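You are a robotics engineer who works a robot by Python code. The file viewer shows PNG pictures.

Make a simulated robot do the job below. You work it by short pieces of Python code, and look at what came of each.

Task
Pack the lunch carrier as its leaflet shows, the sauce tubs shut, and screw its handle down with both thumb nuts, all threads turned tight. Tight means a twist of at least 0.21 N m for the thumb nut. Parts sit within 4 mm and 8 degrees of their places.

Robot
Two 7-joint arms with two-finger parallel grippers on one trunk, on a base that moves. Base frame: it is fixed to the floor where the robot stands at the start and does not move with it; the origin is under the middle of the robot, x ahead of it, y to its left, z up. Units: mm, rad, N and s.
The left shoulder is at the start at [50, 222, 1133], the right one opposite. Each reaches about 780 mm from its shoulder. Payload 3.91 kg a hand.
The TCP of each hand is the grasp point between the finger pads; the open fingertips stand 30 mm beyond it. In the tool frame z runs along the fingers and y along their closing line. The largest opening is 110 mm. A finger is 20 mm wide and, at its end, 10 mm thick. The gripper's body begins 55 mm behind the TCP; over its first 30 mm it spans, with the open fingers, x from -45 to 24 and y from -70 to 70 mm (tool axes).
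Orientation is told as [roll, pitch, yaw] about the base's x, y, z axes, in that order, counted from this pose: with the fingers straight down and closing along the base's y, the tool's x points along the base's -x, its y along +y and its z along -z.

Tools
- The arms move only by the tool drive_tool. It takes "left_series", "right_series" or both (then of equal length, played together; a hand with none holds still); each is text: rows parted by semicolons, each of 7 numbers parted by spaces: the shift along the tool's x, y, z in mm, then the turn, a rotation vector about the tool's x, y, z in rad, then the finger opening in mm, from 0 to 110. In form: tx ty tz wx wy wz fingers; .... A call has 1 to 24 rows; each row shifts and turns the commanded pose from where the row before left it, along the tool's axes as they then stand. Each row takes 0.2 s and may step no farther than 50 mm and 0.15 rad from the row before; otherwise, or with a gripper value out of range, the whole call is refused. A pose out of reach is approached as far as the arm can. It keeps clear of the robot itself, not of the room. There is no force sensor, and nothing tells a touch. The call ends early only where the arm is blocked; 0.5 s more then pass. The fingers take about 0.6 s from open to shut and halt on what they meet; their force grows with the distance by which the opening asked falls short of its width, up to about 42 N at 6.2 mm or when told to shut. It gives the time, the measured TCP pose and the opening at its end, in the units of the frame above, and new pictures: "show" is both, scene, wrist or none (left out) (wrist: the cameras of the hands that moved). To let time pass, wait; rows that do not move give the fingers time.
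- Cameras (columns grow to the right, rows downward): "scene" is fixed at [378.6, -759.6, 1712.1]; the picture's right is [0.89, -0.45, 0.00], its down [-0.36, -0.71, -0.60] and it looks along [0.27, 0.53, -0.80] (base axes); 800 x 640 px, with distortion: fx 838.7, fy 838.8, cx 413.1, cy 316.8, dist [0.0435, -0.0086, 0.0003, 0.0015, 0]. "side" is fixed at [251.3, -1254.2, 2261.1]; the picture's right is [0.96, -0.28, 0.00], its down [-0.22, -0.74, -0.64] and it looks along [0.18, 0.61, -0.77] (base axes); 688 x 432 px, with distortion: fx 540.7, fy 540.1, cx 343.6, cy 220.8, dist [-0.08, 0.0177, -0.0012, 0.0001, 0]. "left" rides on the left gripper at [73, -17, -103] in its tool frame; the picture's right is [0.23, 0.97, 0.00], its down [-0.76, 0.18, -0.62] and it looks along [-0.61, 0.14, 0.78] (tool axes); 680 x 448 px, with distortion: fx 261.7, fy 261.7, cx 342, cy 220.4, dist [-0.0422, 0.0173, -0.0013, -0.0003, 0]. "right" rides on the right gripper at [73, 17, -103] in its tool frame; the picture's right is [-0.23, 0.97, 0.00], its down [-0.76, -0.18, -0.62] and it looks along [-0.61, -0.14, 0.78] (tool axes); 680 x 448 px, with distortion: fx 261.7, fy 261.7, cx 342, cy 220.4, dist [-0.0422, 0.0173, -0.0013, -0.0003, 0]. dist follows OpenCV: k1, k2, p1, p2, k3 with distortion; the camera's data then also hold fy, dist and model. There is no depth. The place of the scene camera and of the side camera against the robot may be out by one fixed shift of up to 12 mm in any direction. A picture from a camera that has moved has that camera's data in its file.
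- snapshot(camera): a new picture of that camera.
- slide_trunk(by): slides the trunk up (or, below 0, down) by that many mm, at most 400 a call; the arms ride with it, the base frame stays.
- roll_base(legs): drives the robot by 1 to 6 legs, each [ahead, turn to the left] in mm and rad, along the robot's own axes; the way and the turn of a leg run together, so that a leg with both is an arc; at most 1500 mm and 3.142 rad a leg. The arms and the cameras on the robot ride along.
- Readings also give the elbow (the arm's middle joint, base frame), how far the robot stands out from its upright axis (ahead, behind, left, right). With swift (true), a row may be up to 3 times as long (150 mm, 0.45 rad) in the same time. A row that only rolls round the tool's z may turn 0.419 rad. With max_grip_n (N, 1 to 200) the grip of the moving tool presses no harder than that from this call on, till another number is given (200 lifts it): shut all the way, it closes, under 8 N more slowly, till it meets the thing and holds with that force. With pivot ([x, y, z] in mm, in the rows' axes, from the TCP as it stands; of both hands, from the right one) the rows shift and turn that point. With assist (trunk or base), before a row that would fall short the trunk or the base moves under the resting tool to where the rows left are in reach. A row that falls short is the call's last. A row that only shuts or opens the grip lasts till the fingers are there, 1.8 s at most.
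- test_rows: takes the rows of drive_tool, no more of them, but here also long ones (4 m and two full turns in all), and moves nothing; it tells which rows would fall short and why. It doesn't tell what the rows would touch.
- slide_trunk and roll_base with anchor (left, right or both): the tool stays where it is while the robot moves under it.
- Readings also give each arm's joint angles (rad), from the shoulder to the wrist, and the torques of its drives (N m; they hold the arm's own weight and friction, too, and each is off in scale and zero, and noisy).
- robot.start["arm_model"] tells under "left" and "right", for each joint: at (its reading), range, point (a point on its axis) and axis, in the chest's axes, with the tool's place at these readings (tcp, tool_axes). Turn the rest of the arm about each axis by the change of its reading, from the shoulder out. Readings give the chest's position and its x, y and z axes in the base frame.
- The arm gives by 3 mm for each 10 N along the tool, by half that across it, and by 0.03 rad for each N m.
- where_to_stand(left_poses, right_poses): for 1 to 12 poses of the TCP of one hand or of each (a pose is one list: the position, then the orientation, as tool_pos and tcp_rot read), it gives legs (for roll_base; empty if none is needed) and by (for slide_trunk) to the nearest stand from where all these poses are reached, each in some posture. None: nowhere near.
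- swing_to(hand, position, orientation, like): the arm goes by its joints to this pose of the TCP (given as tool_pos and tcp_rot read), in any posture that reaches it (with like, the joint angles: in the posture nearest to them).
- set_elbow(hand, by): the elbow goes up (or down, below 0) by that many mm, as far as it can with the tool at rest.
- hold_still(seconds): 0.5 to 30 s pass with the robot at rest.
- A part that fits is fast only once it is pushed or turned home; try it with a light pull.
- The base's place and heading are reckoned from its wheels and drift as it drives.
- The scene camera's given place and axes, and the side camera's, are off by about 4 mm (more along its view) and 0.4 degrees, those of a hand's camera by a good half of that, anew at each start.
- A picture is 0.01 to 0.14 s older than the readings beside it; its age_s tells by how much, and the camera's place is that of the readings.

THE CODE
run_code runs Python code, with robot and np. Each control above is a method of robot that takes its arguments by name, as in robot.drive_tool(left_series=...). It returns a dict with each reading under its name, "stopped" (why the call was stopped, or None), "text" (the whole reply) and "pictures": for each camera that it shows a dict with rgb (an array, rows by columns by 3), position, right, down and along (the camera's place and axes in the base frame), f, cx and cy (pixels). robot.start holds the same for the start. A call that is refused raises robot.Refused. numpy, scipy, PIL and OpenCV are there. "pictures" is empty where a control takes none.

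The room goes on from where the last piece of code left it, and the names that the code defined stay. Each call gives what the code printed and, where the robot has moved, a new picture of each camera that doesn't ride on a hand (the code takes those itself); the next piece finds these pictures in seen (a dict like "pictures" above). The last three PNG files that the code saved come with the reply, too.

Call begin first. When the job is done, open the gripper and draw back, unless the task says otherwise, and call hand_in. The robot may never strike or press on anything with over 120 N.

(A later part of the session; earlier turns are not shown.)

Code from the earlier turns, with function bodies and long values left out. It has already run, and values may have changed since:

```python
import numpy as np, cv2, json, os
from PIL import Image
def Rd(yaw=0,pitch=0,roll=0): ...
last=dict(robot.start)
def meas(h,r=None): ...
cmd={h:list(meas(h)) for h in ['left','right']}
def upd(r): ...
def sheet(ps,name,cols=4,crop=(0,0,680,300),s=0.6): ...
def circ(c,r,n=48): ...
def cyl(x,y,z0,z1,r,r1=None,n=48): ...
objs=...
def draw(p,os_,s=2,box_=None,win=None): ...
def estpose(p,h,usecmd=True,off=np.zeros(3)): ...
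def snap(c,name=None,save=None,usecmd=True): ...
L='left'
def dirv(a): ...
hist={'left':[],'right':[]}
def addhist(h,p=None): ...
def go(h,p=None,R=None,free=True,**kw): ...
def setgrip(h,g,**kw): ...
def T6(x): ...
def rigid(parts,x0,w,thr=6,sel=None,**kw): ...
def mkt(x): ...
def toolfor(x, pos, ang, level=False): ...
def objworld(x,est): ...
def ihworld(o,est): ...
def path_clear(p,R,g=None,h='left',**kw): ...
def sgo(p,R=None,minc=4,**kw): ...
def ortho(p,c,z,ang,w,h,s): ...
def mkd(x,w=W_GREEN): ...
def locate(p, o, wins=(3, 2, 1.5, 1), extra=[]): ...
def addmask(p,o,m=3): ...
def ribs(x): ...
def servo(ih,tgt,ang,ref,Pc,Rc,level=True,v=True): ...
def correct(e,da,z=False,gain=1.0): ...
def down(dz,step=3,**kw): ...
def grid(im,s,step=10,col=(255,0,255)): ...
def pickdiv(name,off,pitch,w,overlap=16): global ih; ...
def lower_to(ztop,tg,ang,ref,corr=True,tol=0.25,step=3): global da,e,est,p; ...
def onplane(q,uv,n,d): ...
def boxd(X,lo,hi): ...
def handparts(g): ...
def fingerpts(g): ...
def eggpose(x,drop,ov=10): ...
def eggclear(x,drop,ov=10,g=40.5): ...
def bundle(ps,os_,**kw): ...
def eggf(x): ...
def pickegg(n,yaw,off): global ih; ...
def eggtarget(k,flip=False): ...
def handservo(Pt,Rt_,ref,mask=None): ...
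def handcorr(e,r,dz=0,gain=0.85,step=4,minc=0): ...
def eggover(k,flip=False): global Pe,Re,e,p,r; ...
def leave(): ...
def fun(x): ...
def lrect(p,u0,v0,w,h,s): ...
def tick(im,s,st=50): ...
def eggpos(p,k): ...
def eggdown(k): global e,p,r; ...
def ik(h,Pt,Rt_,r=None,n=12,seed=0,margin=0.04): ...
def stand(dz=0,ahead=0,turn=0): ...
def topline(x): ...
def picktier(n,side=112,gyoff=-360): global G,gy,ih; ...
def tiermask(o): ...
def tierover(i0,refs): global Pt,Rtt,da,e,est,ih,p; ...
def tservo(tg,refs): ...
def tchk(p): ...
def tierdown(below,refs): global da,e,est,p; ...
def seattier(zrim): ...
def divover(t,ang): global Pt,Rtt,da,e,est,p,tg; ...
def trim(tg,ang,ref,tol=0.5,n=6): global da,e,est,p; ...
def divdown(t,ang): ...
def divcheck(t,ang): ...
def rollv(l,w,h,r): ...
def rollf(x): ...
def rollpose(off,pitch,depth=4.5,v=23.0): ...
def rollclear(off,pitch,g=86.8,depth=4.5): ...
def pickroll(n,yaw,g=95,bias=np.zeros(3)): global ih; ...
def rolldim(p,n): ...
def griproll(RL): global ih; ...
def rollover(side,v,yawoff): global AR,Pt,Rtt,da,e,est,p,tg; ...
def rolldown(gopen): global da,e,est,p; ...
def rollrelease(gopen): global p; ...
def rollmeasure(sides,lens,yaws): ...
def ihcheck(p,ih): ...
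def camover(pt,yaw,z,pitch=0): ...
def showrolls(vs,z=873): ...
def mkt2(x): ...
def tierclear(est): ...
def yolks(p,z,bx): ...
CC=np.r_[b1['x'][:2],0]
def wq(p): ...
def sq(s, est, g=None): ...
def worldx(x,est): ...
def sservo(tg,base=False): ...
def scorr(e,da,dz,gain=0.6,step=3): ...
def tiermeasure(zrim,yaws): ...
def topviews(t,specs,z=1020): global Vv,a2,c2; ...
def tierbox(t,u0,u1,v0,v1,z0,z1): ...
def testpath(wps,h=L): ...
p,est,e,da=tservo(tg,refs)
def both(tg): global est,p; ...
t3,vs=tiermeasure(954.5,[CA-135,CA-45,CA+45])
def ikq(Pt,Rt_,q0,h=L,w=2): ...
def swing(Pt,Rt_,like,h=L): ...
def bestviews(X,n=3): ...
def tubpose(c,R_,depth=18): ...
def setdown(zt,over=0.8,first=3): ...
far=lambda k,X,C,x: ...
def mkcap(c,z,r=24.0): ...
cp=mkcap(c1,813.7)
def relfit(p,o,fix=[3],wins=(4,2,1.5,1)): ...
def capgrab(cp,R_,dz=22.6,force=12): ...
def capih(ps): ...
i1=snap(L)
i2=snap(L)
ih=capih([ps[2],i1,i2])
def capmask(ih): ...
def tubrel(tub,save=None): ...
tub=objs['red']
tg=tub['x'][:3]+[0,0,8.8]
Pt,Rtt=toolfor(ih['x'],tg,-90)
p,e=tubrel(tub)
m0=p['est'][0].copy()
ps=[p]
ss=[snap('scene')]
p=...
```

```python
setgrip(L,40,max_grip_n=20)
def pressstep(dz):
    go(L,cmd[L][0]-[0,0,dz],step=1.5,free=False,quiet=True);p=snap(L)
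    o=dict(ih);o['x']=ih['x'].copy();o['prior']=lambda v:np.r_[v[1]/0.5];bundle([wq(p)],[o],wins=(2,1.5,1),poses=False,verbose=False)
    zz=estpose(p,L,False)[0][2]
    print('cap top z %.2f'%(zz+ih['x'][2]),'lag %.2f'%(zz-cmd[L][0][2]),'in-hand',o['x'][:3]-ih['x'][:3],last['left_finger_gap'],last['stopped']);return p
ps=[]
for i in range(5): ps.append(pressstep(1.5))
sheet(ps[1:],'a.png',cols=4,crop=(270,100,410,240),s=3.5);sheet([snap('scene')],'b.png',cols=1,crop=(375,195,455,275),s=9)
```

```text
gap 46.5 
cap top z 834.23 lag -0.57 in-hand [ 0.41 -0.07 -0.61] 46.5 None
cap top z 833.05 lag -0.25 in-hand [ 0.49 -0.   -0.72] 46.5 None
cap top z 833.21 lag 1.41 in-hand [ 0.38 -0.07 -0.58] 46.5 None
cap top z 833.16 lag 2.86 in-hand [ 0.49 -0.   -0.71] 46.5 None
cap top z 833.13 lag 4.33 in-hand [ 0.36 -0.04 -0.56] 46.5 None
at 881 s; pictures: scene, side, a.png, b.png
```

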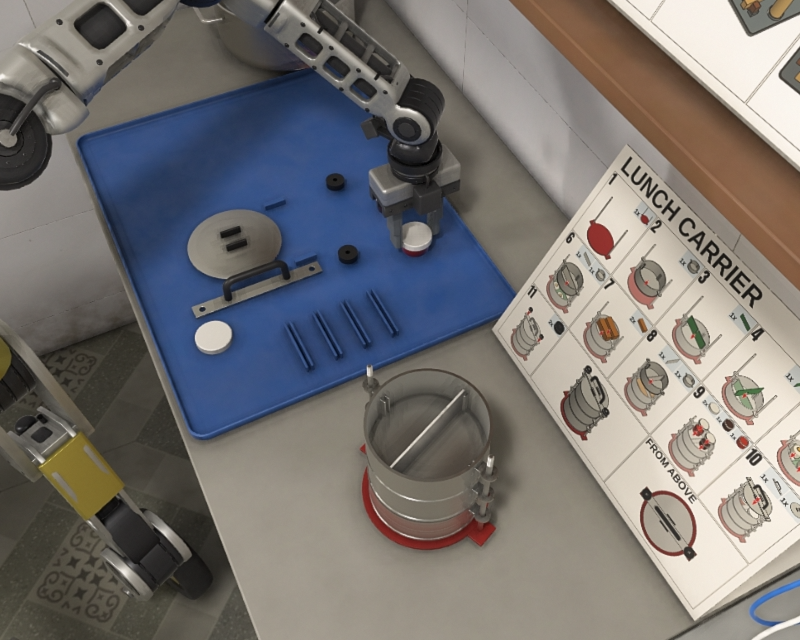

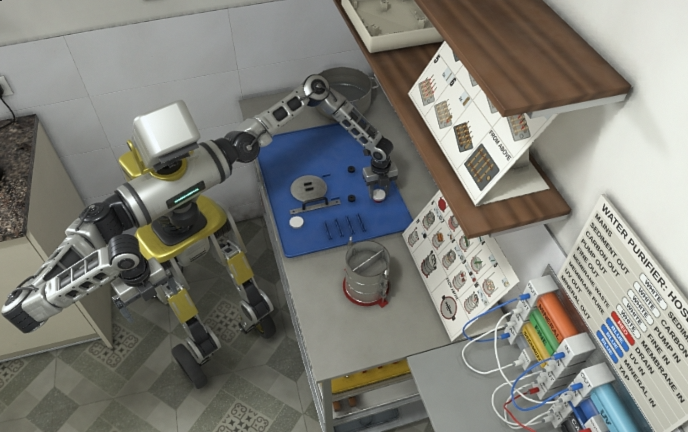

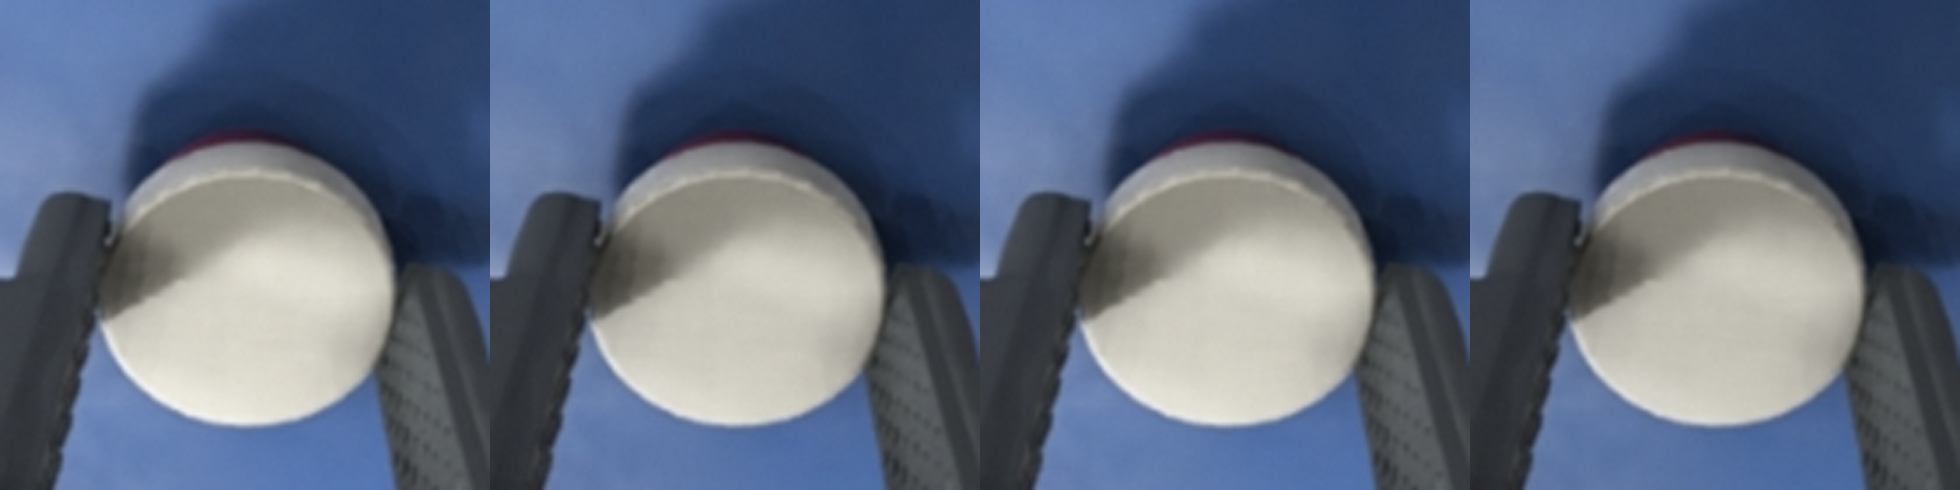

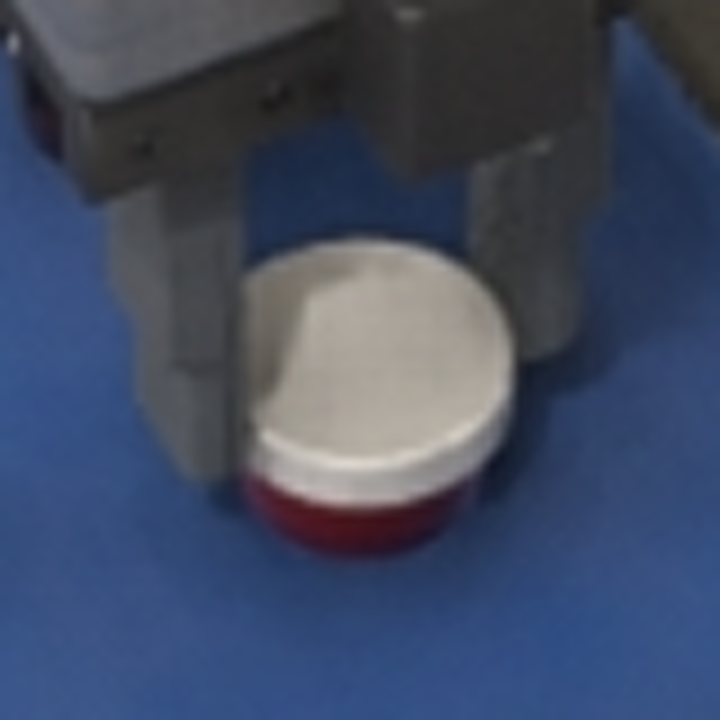

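```python
ps=[snap(L)];ss=[snap('scene')]
go(L,cmd[L][0]+[0,0,5+3],step=2,free=False,quiet=True);ps.append(snap(L));ss.append(snap('scene'))
go(L,cmd[L][0]+[0,0,6],step=3,free=False,quiet=True);upd(robot.hold_still(seconds=1.5));ps.append(snap(L));ss.append(snap('scene'))
print([q['est'][0][2] for q in ps])
sheet(ps,'a.png',cols=3,crop=(270,100,410,240),s=4.5);sheet(ss,'b.png',cols=3,crop=(375,195,455,275),s=8)
```

```text
[np.float64(853.6207851620602), np.float64(858.7513491280678), np.float64(864.005443799223)]
at 884 s; pictures: scene, side, a.png, b.png
```

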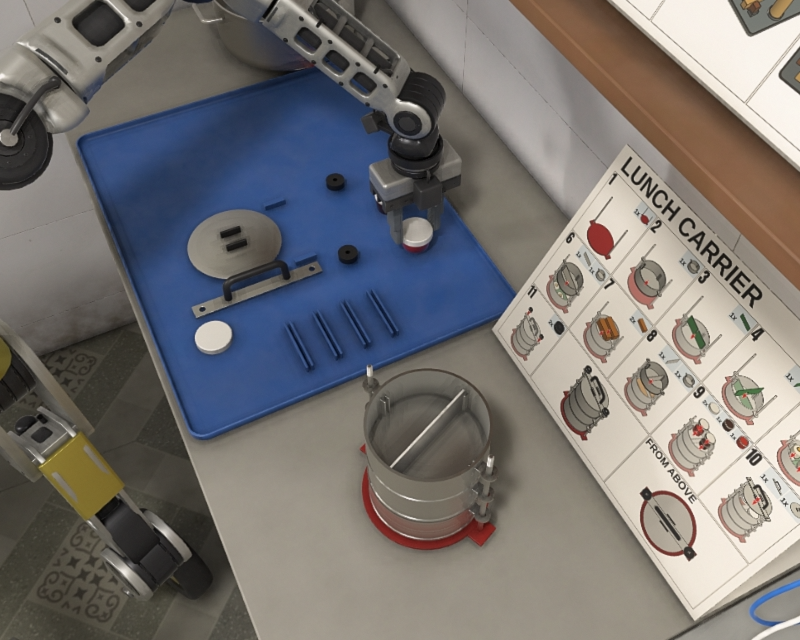

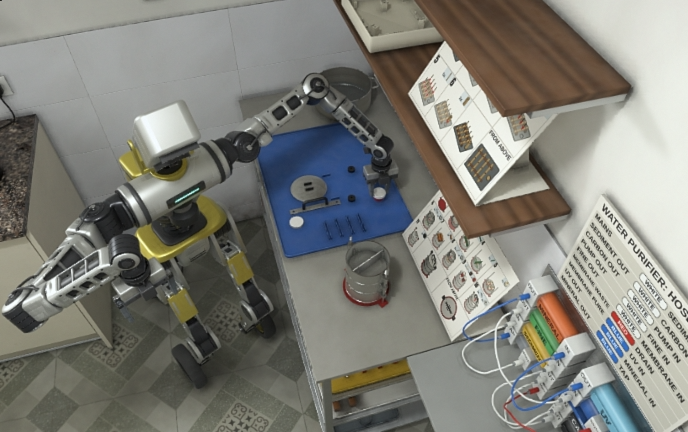

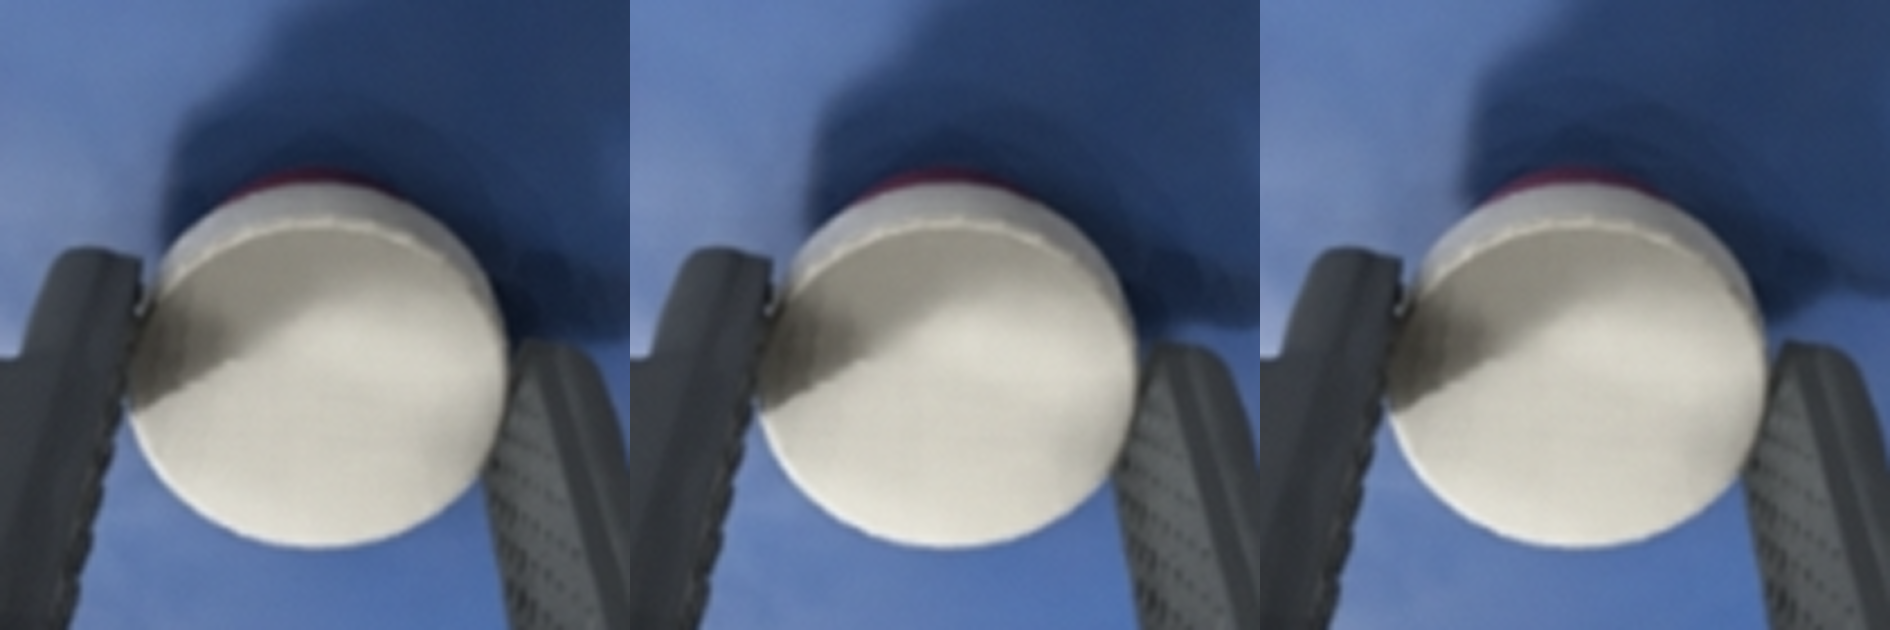

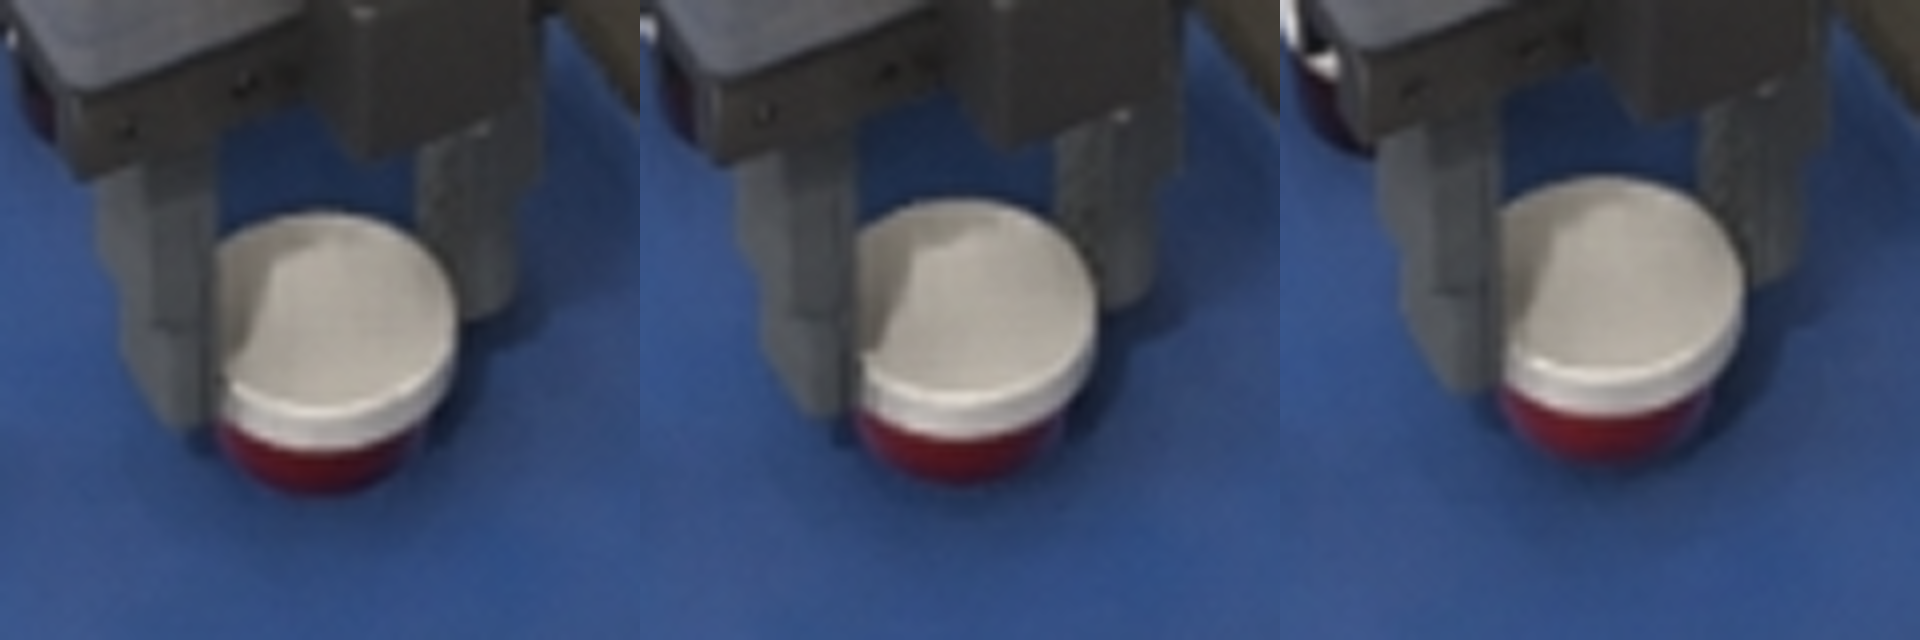

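```python
ih['x'][:3]+=[0.4,0,-0.6]
a3=np.degrees(t3['x'][5]);c3=np.r_[t3['x'][:2],0]
def tubservo(tg):
    p=snap(L);addmask(p,dict(x=ih['x'],f=lambda x:[cyl(x[0],x[1],x[2]-28,x[2],24.3)]));est=locate(p,t3)
    c,Rw=objworld(ih['x'],est);e=c-tg;print('err u,v,z',np.array([e@dirv(a3),e@dirv(a3+90),e[2]]),'hand-cmd',est[0]-cmd[L][0]);return p,est,e
def tubover(su):
    global tg,p,est,e
    tg=(c3+CC)/2+30*su*dirv(a3)+[0,0,t3['x'][2]-46.5+27.6]
    Pt,Rtt=toolfor(ih['x'],tg,a3)
    go(L,np.r_[cmd[L][0][:2],930],step=12,free=False,quiet=True)
    go(L,[660,-200,1045],Rtt,step=20,free=False,quiet=True)
    sgo([Pt[0],Pt[1],1045],step=20,free=False,quiet=True)
    sgo(Pt+[0,0,52],step=12,free=False,quiet=True)
    p,est,e=tubservo(tg)
    sgo(cmd[L][0]-0.8*e*[1,1,0]-[0,0,e[2]-38],step=8,free=False,quiet=True)
    p,est,e=tubservo(tg)
    Image.fromarray(draw(p,[t3,ihworld(ih,est)],s=4,box_=(190,50,510,290))).save('a.png')
tubover(-1);print(last['left_joint angles'])
```

```text
err u,v,z [-1.21 -2.71 52.  ] hand-cmd [-3.04  0.02 -0.  ]
err u,v,z [-0.33 -0.16 37.46] hand-cmd [-2.7   0.25 -0.54]
[1.253, 1.068, -1.103, 1.689, 1.438, -1.775, 0.545]
at 893 s; pictures: scene, side, a.png
```

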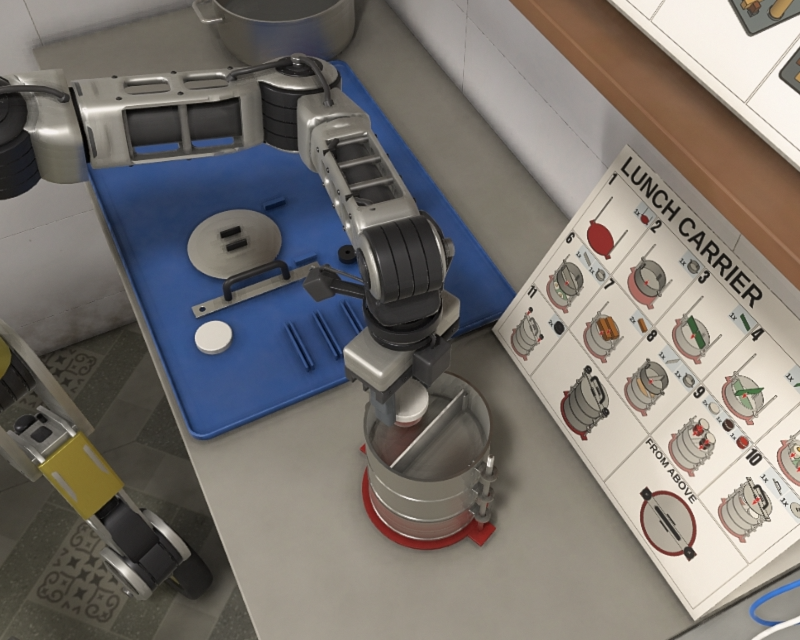

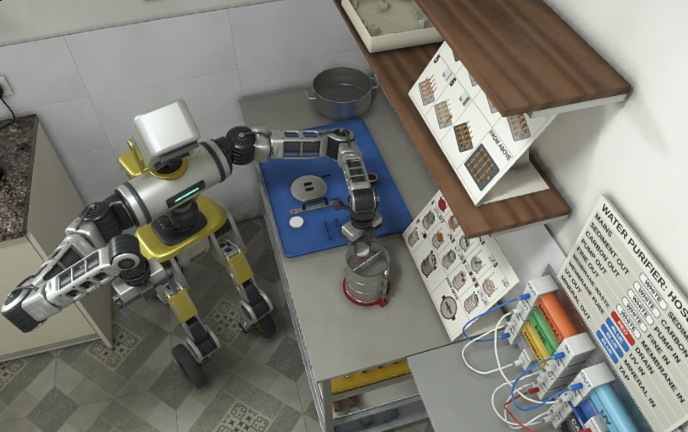

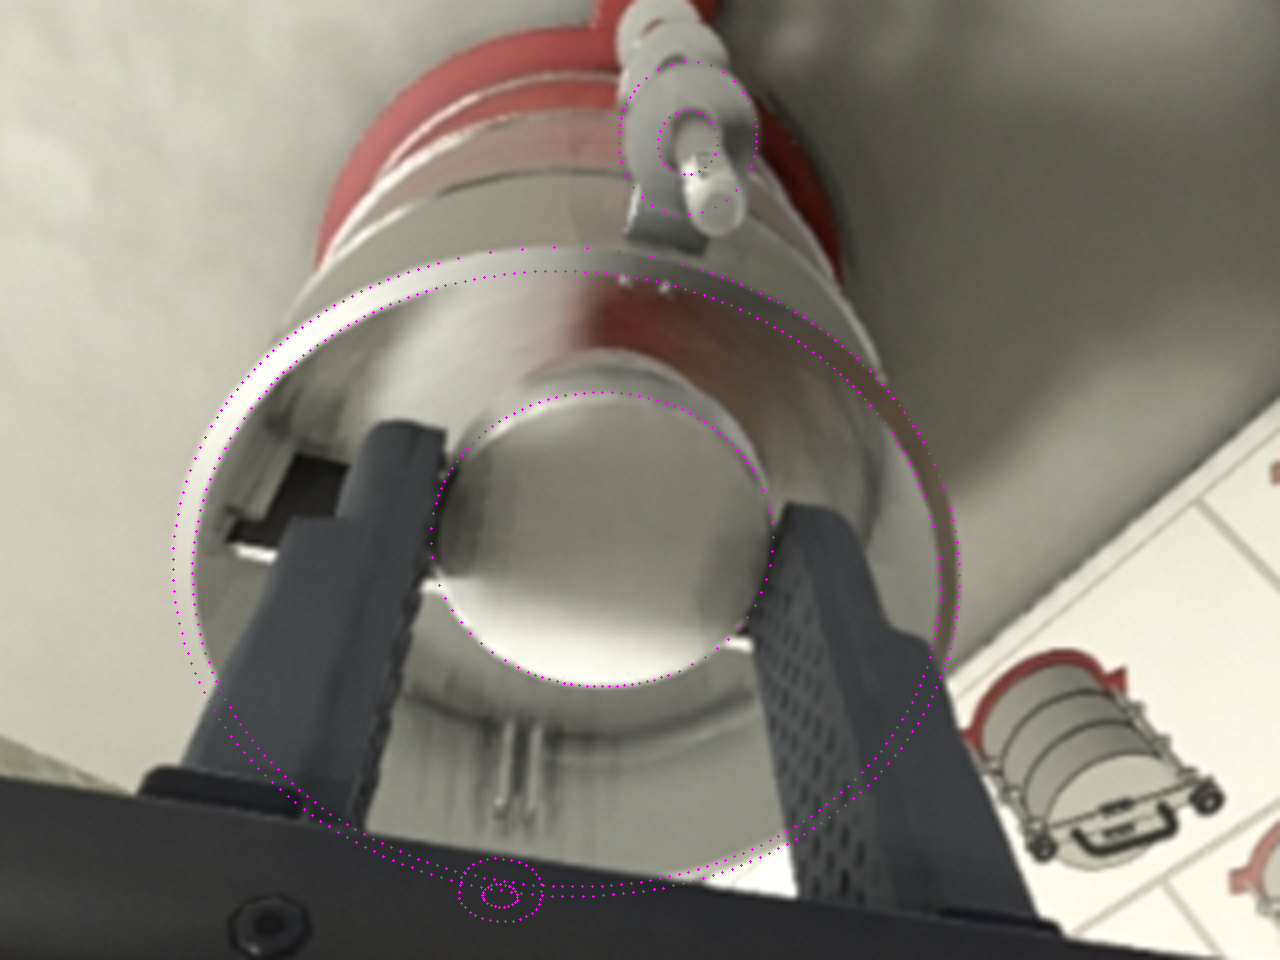

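```python
def tubdown():
    global p,est,e
    for z in (15,4,0.8,-1.0):
        sgo(cmd[L][0]-0.45*e*[1,1,0]*(z>1)-[0,0,e[2]-z],step=5 if z>1 else 1.5,free=False,quiet=True)
        p,est,e=tubservo(tg)
        if e[2]>z+1.5: print('held up');break
    assert e[2]<2.2
    down(-0.6)
    ps=[p];setgrip(L,54,max_grip_n=200);ps.append(snap(L))
    down(-15,step=5);p=snap(L);est=locate(p,t3);ps.append(p);print(est[0]-cmd[L][0],last['left_finger_gap'])
    assert np.abs(est[0]-cmd[L][0]).max()<4
    down(-35,step=10);p=snap(L);est=locate(p,t3)
    o=mkcap(tg,tg[2],23.9);o['w']=None;o['thr']=6;o['fix']=[3];bundle([p],[o],wins=(3,2,1.5,1),poses=False);d=o['x'][:3]-c3;print('tub u,v',d@dirv(a3),d@dirv(a3+90),'top',o['x'][2])
    sheet(ps+[draw(p,[o],s=1,box_=(0,0,680,448))],'a.png',cols=2,crop=(230,80,450,260),s=3.5)
tubdown()
```

```text
err u,v,z [-0.26 -0.09 15.15] hand-cmd [-2.75  0.34 -0.39]
err u,v,z [-0.35 -0.12  4.2 ] hand-cmd [-2.9   0.47 -0.19]
err u,v,z [-0.35 -0.06  1.31] hand-cmd [-2.86  0.54  0.32]
err u,v,z [-0.31 -0.07  1.  ] hand-cmd [-2.85  0.5   2.32]
held up
gap 54.0 
[-3.17  1.08 -0.28] 54.0
n 64 median |r| 0.174 inl 0.95
tub u,v -28.706874093943444 -0.4895200601552948 top 933.7332666400771
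Traceback (most recent call last):
  File "code152", line 15, in <module>
    tubdown()
    ~~~~~~~^^
  File "code152", line 14, in tubdown
    sheet(ps+[draw(p,[o],s=1,box_=(0,0,680,448))],'a.png',cols=2,crop=(230,80,450,260),s=3.5)
    ~~~~~^^^^^^^^^^^^^^^^^^^^^^^^^^^^^^^^^^^^^^^^^^^^^^^^^^^^^^^^^^^^^^^^^^^^^^^^^^^^^^^^^^^^
  File "code14", line 16, in sheet
    Image.fromarray(np.vstack([np.hstack(ims[i:i+cols]) for i in range(0,len(ims),cols)])).save(name)
                               ~~~~~~~~~^^^^^^^^^^^^^^^
ValueError: all the input array dimensions except for the concatenation axis must match exactly, but along dimension 0, the array at index 0 has size 630 and the array at index 1 has size 1568
at 900 s; pictures: scene, side
```

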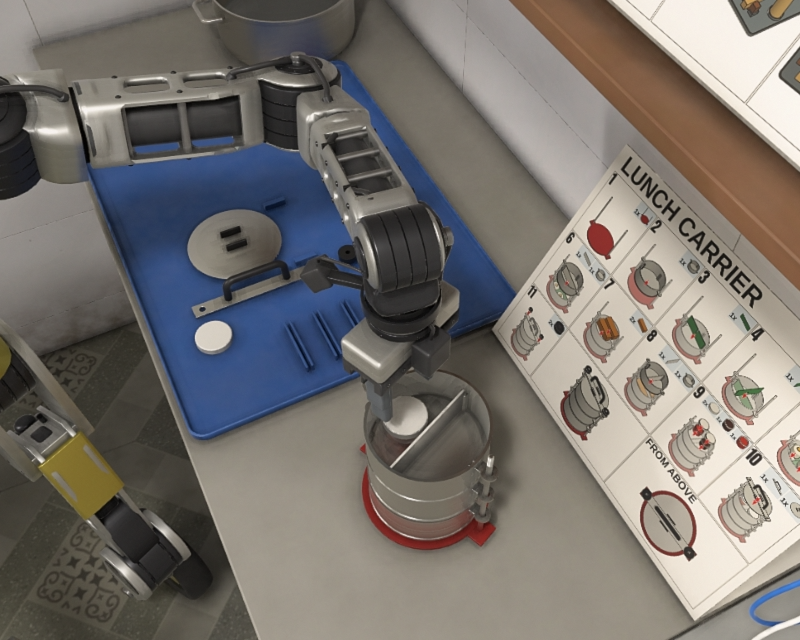

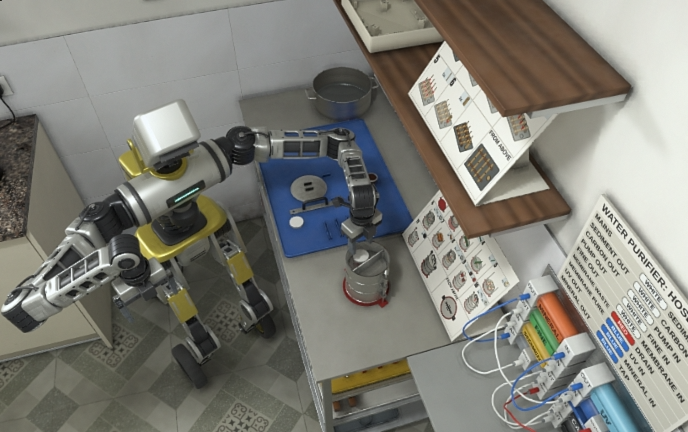

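```python
sgo(cmd[L][0]+[0,0,30],quiet=True)
go(L,[640,-150,1000],Rd(-90),g=62,quiet=True)
m0={h:meas(h)[0] for h in cmd}
upd(robot.slide_trunk(by=60));print(last['stopped'],last['chest position'])
for h in cmd: print(meas(h)[0]-m0[h]);cmd[h]=[cmd[h][0]+[0,0,60],cmd[h][1]];hist[h].clear();addhist(h)
c1=objs['cap2']['x']
print(testpath([([600,-120,930],Rd(-90)),([480,-100,875],Rd(-90)),([c1[0],c1[1],860],Rd(-90)),([c1[0],c1[1],835],Rd(-90))]))
```

```text
None [78.7, -88.9, 1227.3]
[ 1.   0.3 61. ]
[ 1.2 -1.  58.2]
every row is in reach
at 903 s; pictures: scene, side
```

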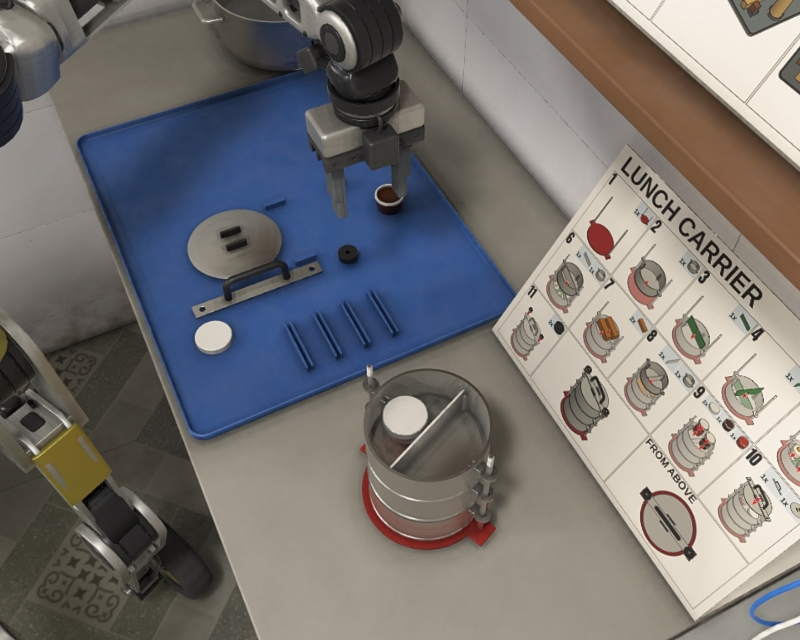

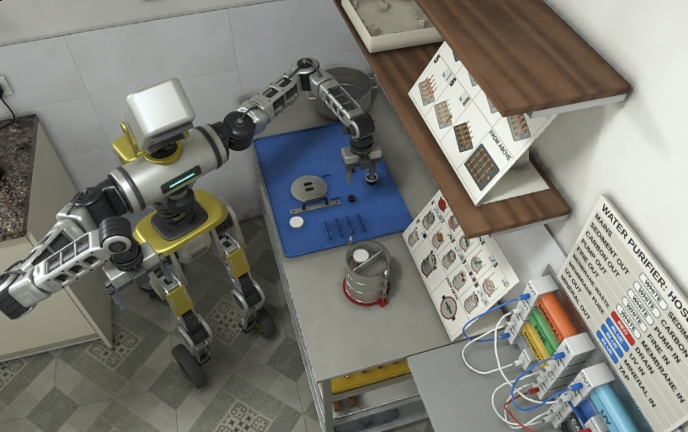

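```python
go(L,[600,-120,930],Rd(-90),quiet=True)
go(L,[480,-100,875],Rd(-90),step=25);v1=snap(L)
go(L,[c1[0],c1[1],860],Rd(-90),step=12);v2=snap(L);print(last['left_elbow'])
cp=mkcap(c1,813.8,23.9);cp['fix']=[3];bundle([v1,v2],[cp],wins=(4,2,1.5,1));print(cp['x'])
assert np.abs(cp['x'][:3]-[c1[0],c1[1],813.8]).max()<2.5
p=capgrab(cp,Rd(-90));ps=[p,snap(L)]
go(L,cmd[L][0]+[6,-8,22],step=6,free=False,quiet=True);ps.append(snap(L));print(last['left_finger_gap'])
sheet(ps,'a.png',cols=3,crop=(230,80,450,260),s=3)
```

```text
left t=907 pos [479.7 -98.8 873.4] rpy [  0.06  -0.29 -90.18] gap 61.5 err [-0.3  1.2 -1.6] rerr [-0.29 -0.06 -0.18] q [ 0.81  1.77 -1.71  2.41  0.91 -0.9   0.43] 
left t=908 pos [435.9 -78.2 860.5] rpy [  0.06  -0.29 -90.18] gap 61.5 err [-1.23 -0.03  0.5 ] rerr [-0.29 -0.06 -0.18] q [ 0.73  1.71 -1.83  2.49  0.62 -0.9   0.69] 
[561.7, 96.9, 1239.5]
n 181 median |r| 0.199 inl 0.97
[436.89 -78.85 813.38  23.9 ]
err [-0.3   0.4  22.99]
err [0.35 0.07 8.43]
err [-0.97 -0.53 -0.39] hand-cmd [-0.46 -0.25 -0.51]
gap 47.1 
47.2
47.2
at 914 s; pictures: scene, side, a.png
```

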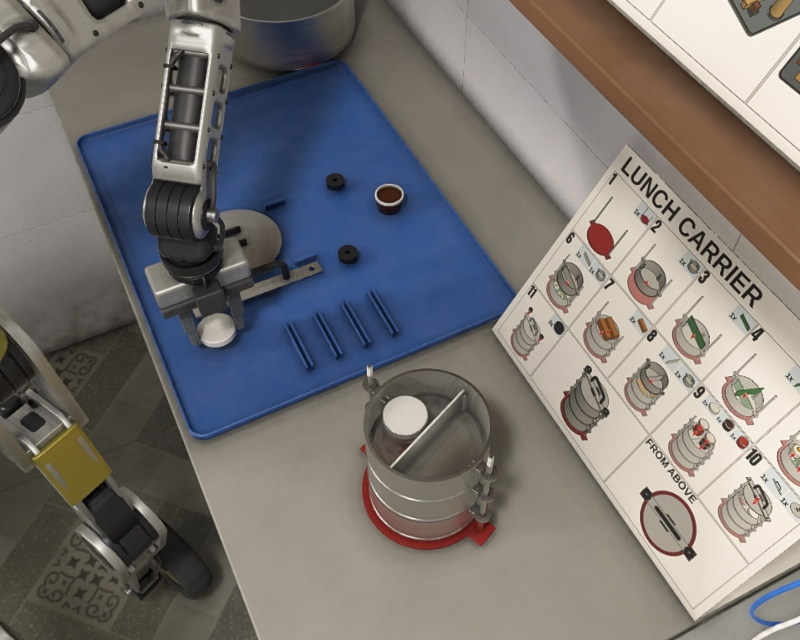

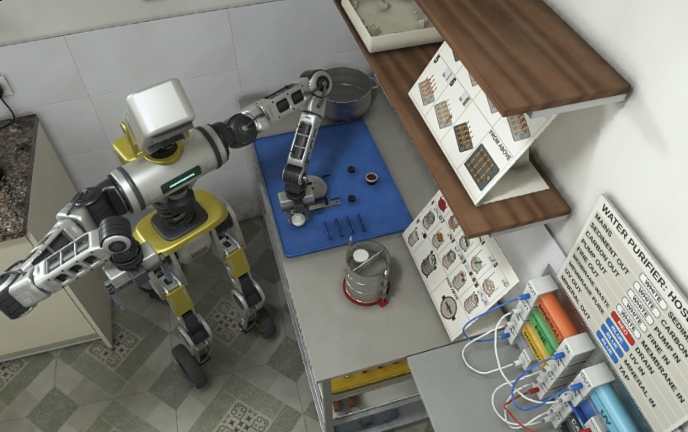

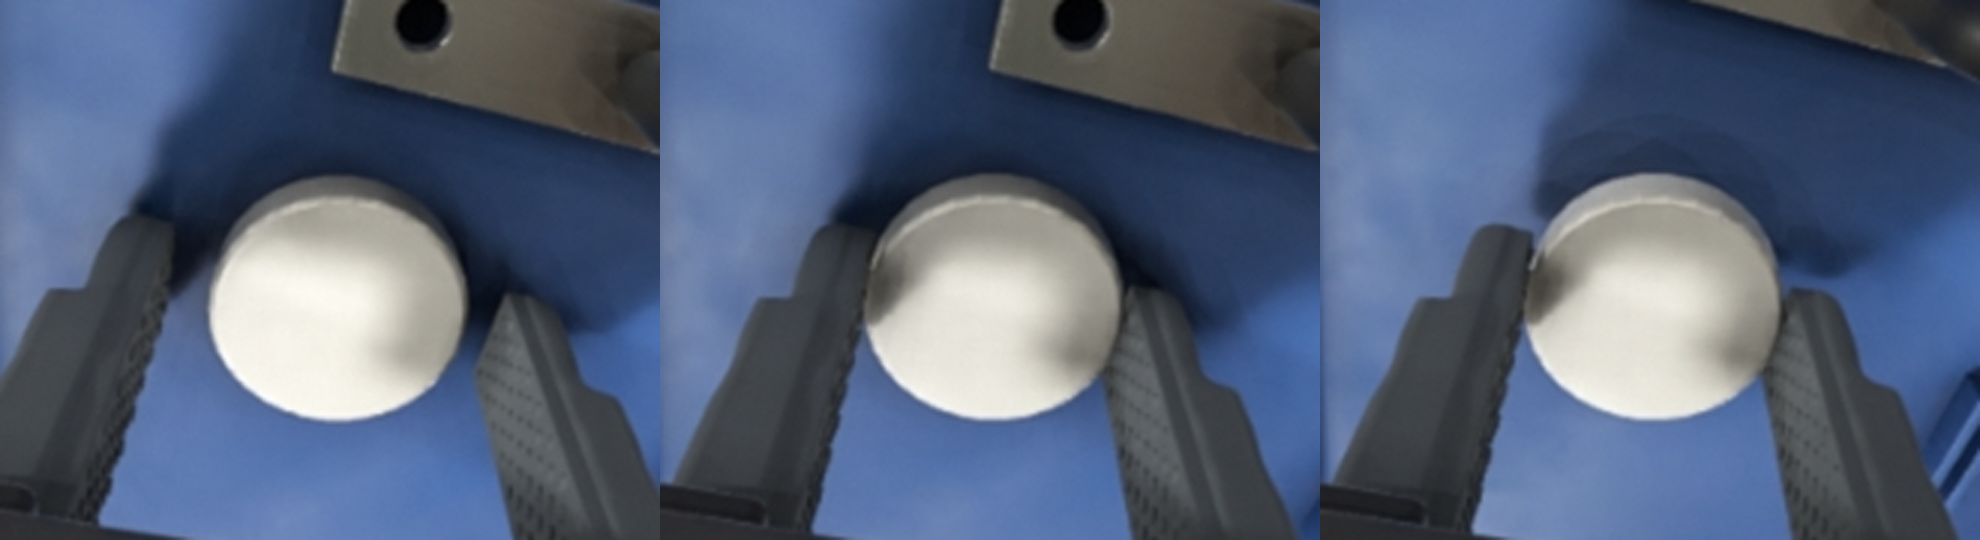

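```python
go(L,[500,-110,885],step=15,free=False,quiet=True);i1=snap(L)
go(L,[660,-90,900],step=25,free=False,quiet=True);i2=snap(L)
ih=capih([ps[2],i1,i2])
tub=objs['brown'];tub['x'][2]=830.5;tub['x'][3]=21.1
tg=tub['x'][:3]+[0,0,8.8]
Pt,Rtt=toolfor(ih['x'],tg,-90)
go(L,Pt+[0,-45,25],Rtt,step=25,free=False,quiet=True)
go(L,Pt+[0,-36,8],Rtt,step=8,free=False,quiet=True)
p,e=tubrel(tub,'c.png');assert np.abs(e-[0,-36,16.8]).max()<3
go(L,cmd[L][0]-e*[1,1,0]+[0,-12,-3],step=8,free=False,quiet=True)
p,e=tubrel(tub);m0=p['est'][0].copy();assert np.abs(e[:2]-[0,-12]).max()<1.5
go(L,cmd[L][0]-e*[0.7,1,0],step=6,free=False,quiet=True)
p=snap(L);print('now',e+p['est'][0]-m0);ps=[p];ss=[snap('scene')]
for dz in (3,2.5,2.5):
    go(L,cmd[L][0]-[0,0,dz],step=1.5,free=False,quiet=True);p=snap(L);ps.append(p);print('now',e+p['est'][0]-m0,'hand-cmd',p['est'][0]-cmd[L][0])
ss.append(snap('scene'))
sheet(ps,'a.png',cols=4,crop=(270,100,410,240),s=3.5);sheet(ss,'b.png',cols=2,crop=(350,155,430,235),s=9)
```

```text
n 188 median |r| 0.211 inl 0.82
in hand [  1.97   0.89 -25.45]
n 108 median |r| 0.14 inl 0.86
cap top - rim [ -0.51 -36.31  15.67] tub [748.42  34.29 830.5 ] hand-cmd [-0.48 -1.   -1.13] tilt [-0.16 -0.08]
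n 34 median |r| 0.072 inl 1.0
cap top - rim [  0.26 -11.19  12.69] tub [748.3   34.34 830.5 ] hand-cmd [-0.34 -0.14 -1.11] tilt [-0.15 -0.09]
now [-0.39 -0.57 12.8 ]
now [ 0.12 -0.06  9.76] hand-cmd [-0.29 -0.2  -1.04]
now [-0.04 -0.21  7.64] hand-cmd [-0.45 -0.35 -0.66]
now [ 0.66 -0.16  5.62] hand-cmd [ 0.25 -0.3  -0.18]
at 924 s; pictures: scene, side, c.png, a.png, b.png
```

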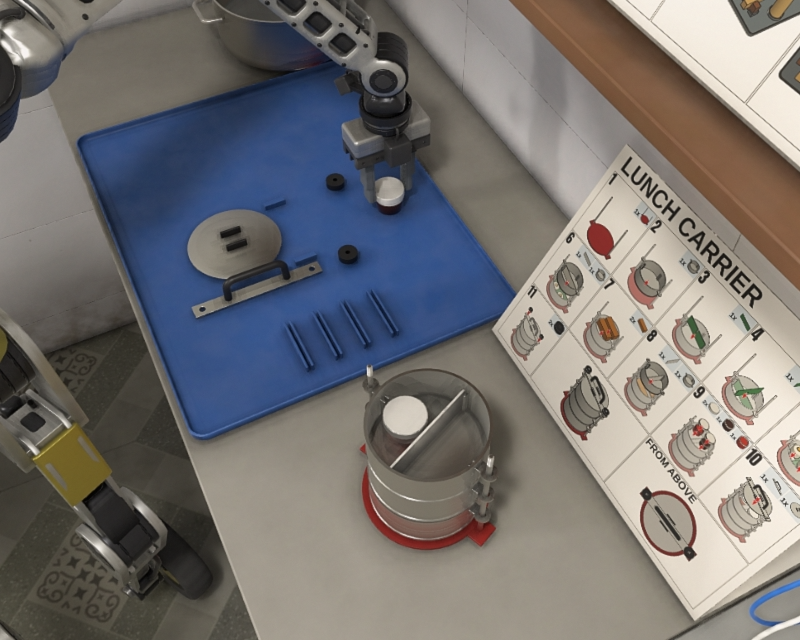

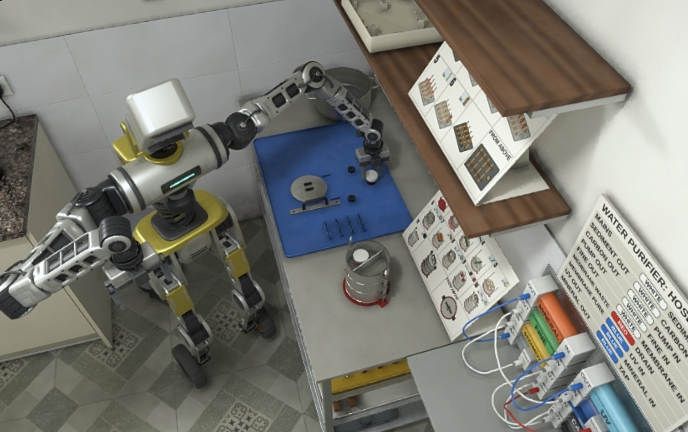

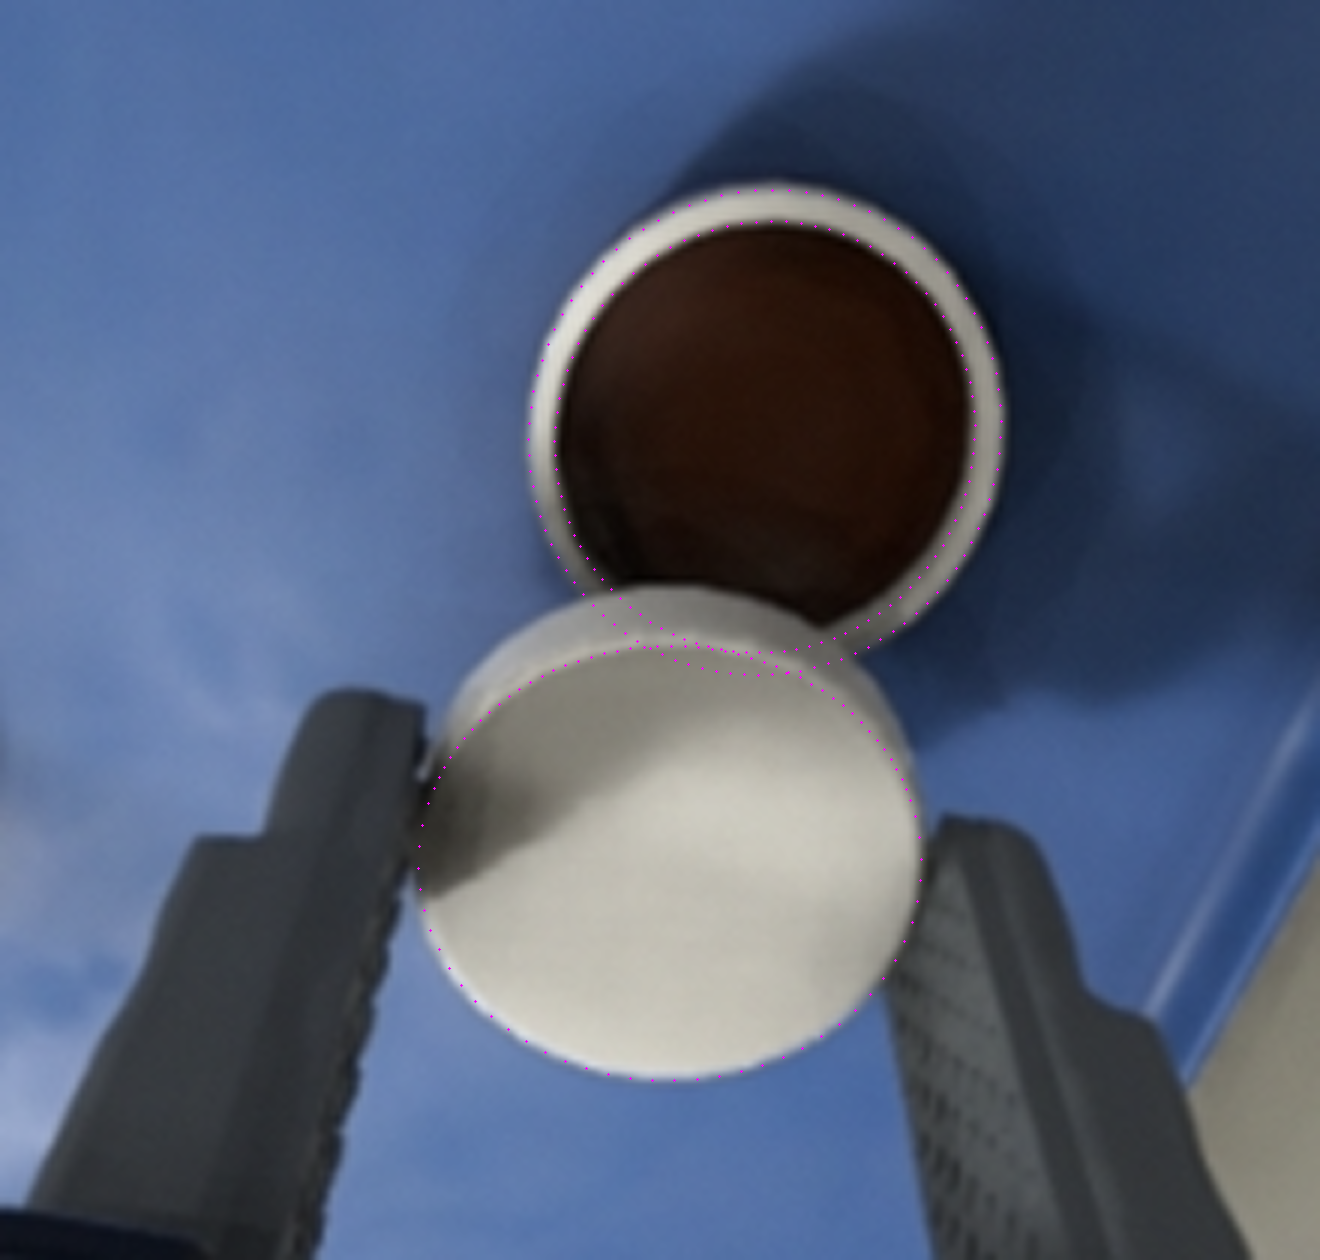

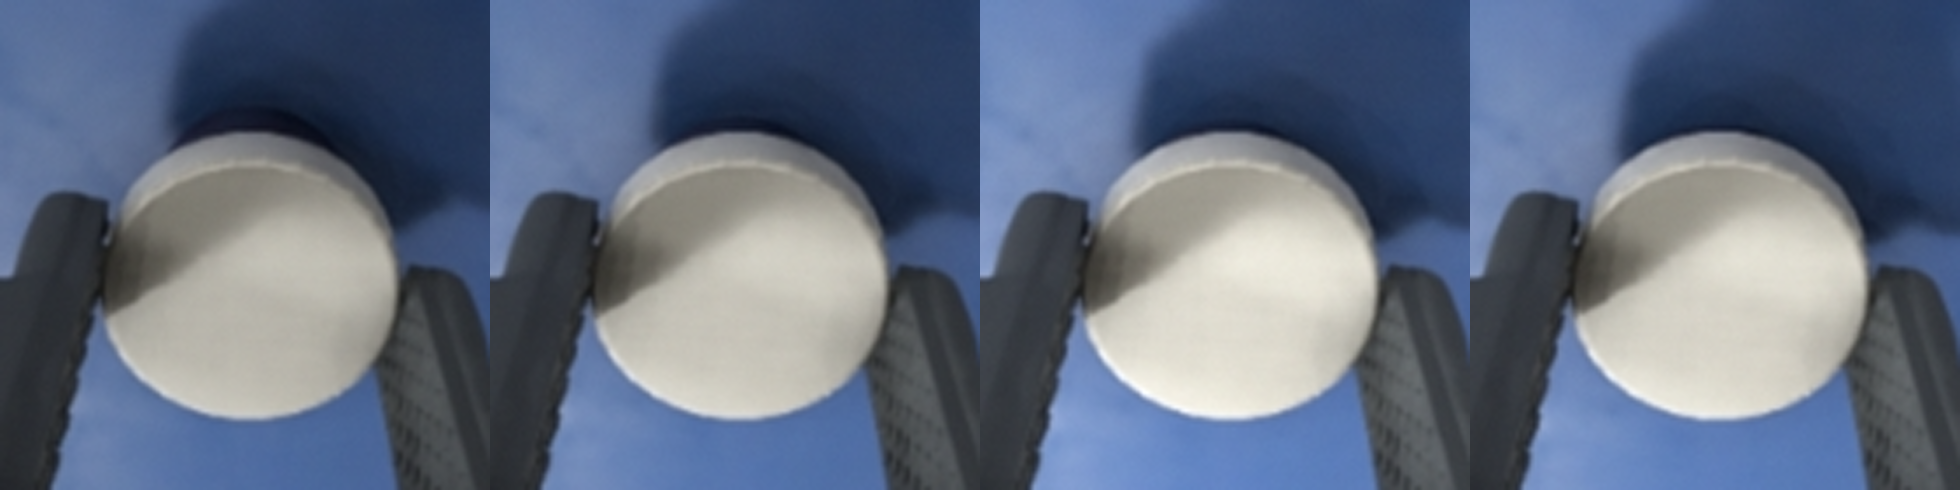

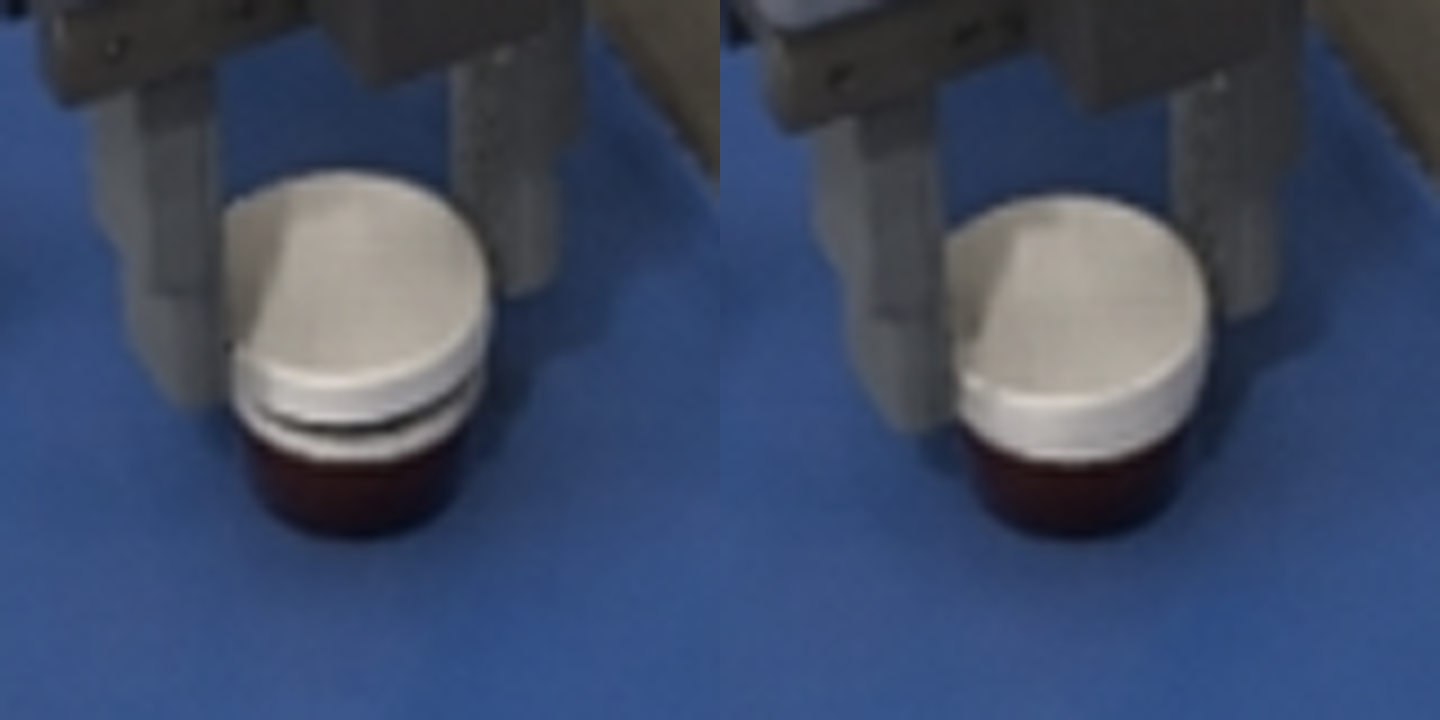

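```python
go(L,cmd[L][0]+[0,0,5],step=2,free=False,quiet=True)
go(L,cmd[L][0]+[0,-36,0],step=8,free=False,quiet=True);i3=snap(L)
def capih(ps,z=-22.2):
    o=rigid([cyl(0,0,-8.6,-0.3,23.9,n=64)],[0,0,z,0,0,0],(1,0,-1),8);o['fix']=[2,3,4,5]
    o['prior']=lambda v:np.r_[v[1]/0.3]
    bundle([wq(q) for q in ps],[o],wins=(4,2,1.5,1),poses=False);print('in hand',o['x'][:3]);return o
ih=capih([i1,i2,i3])
p,e=tubrel(tub);Image.fromarray(draw(p,[tub,ihworld(ih,p['est'])],s=6,box_=(230,40,450,250))).save('a.png')
```

```text
n 211 median |r| 0.374 inl 0.91
in hand [ -0.81   0.04 -22.2 ]
n 97 median |r| 0.13 inl 0.91
cap top - rim [ -1.04 -33.4   13.78] tub [748.2   34.83 830.5 ] hand-cmd [-0.7   0.14 -0.27] tilt [-0.13 -0.16]
at 926 s; pictures: scene, side, a.png
```

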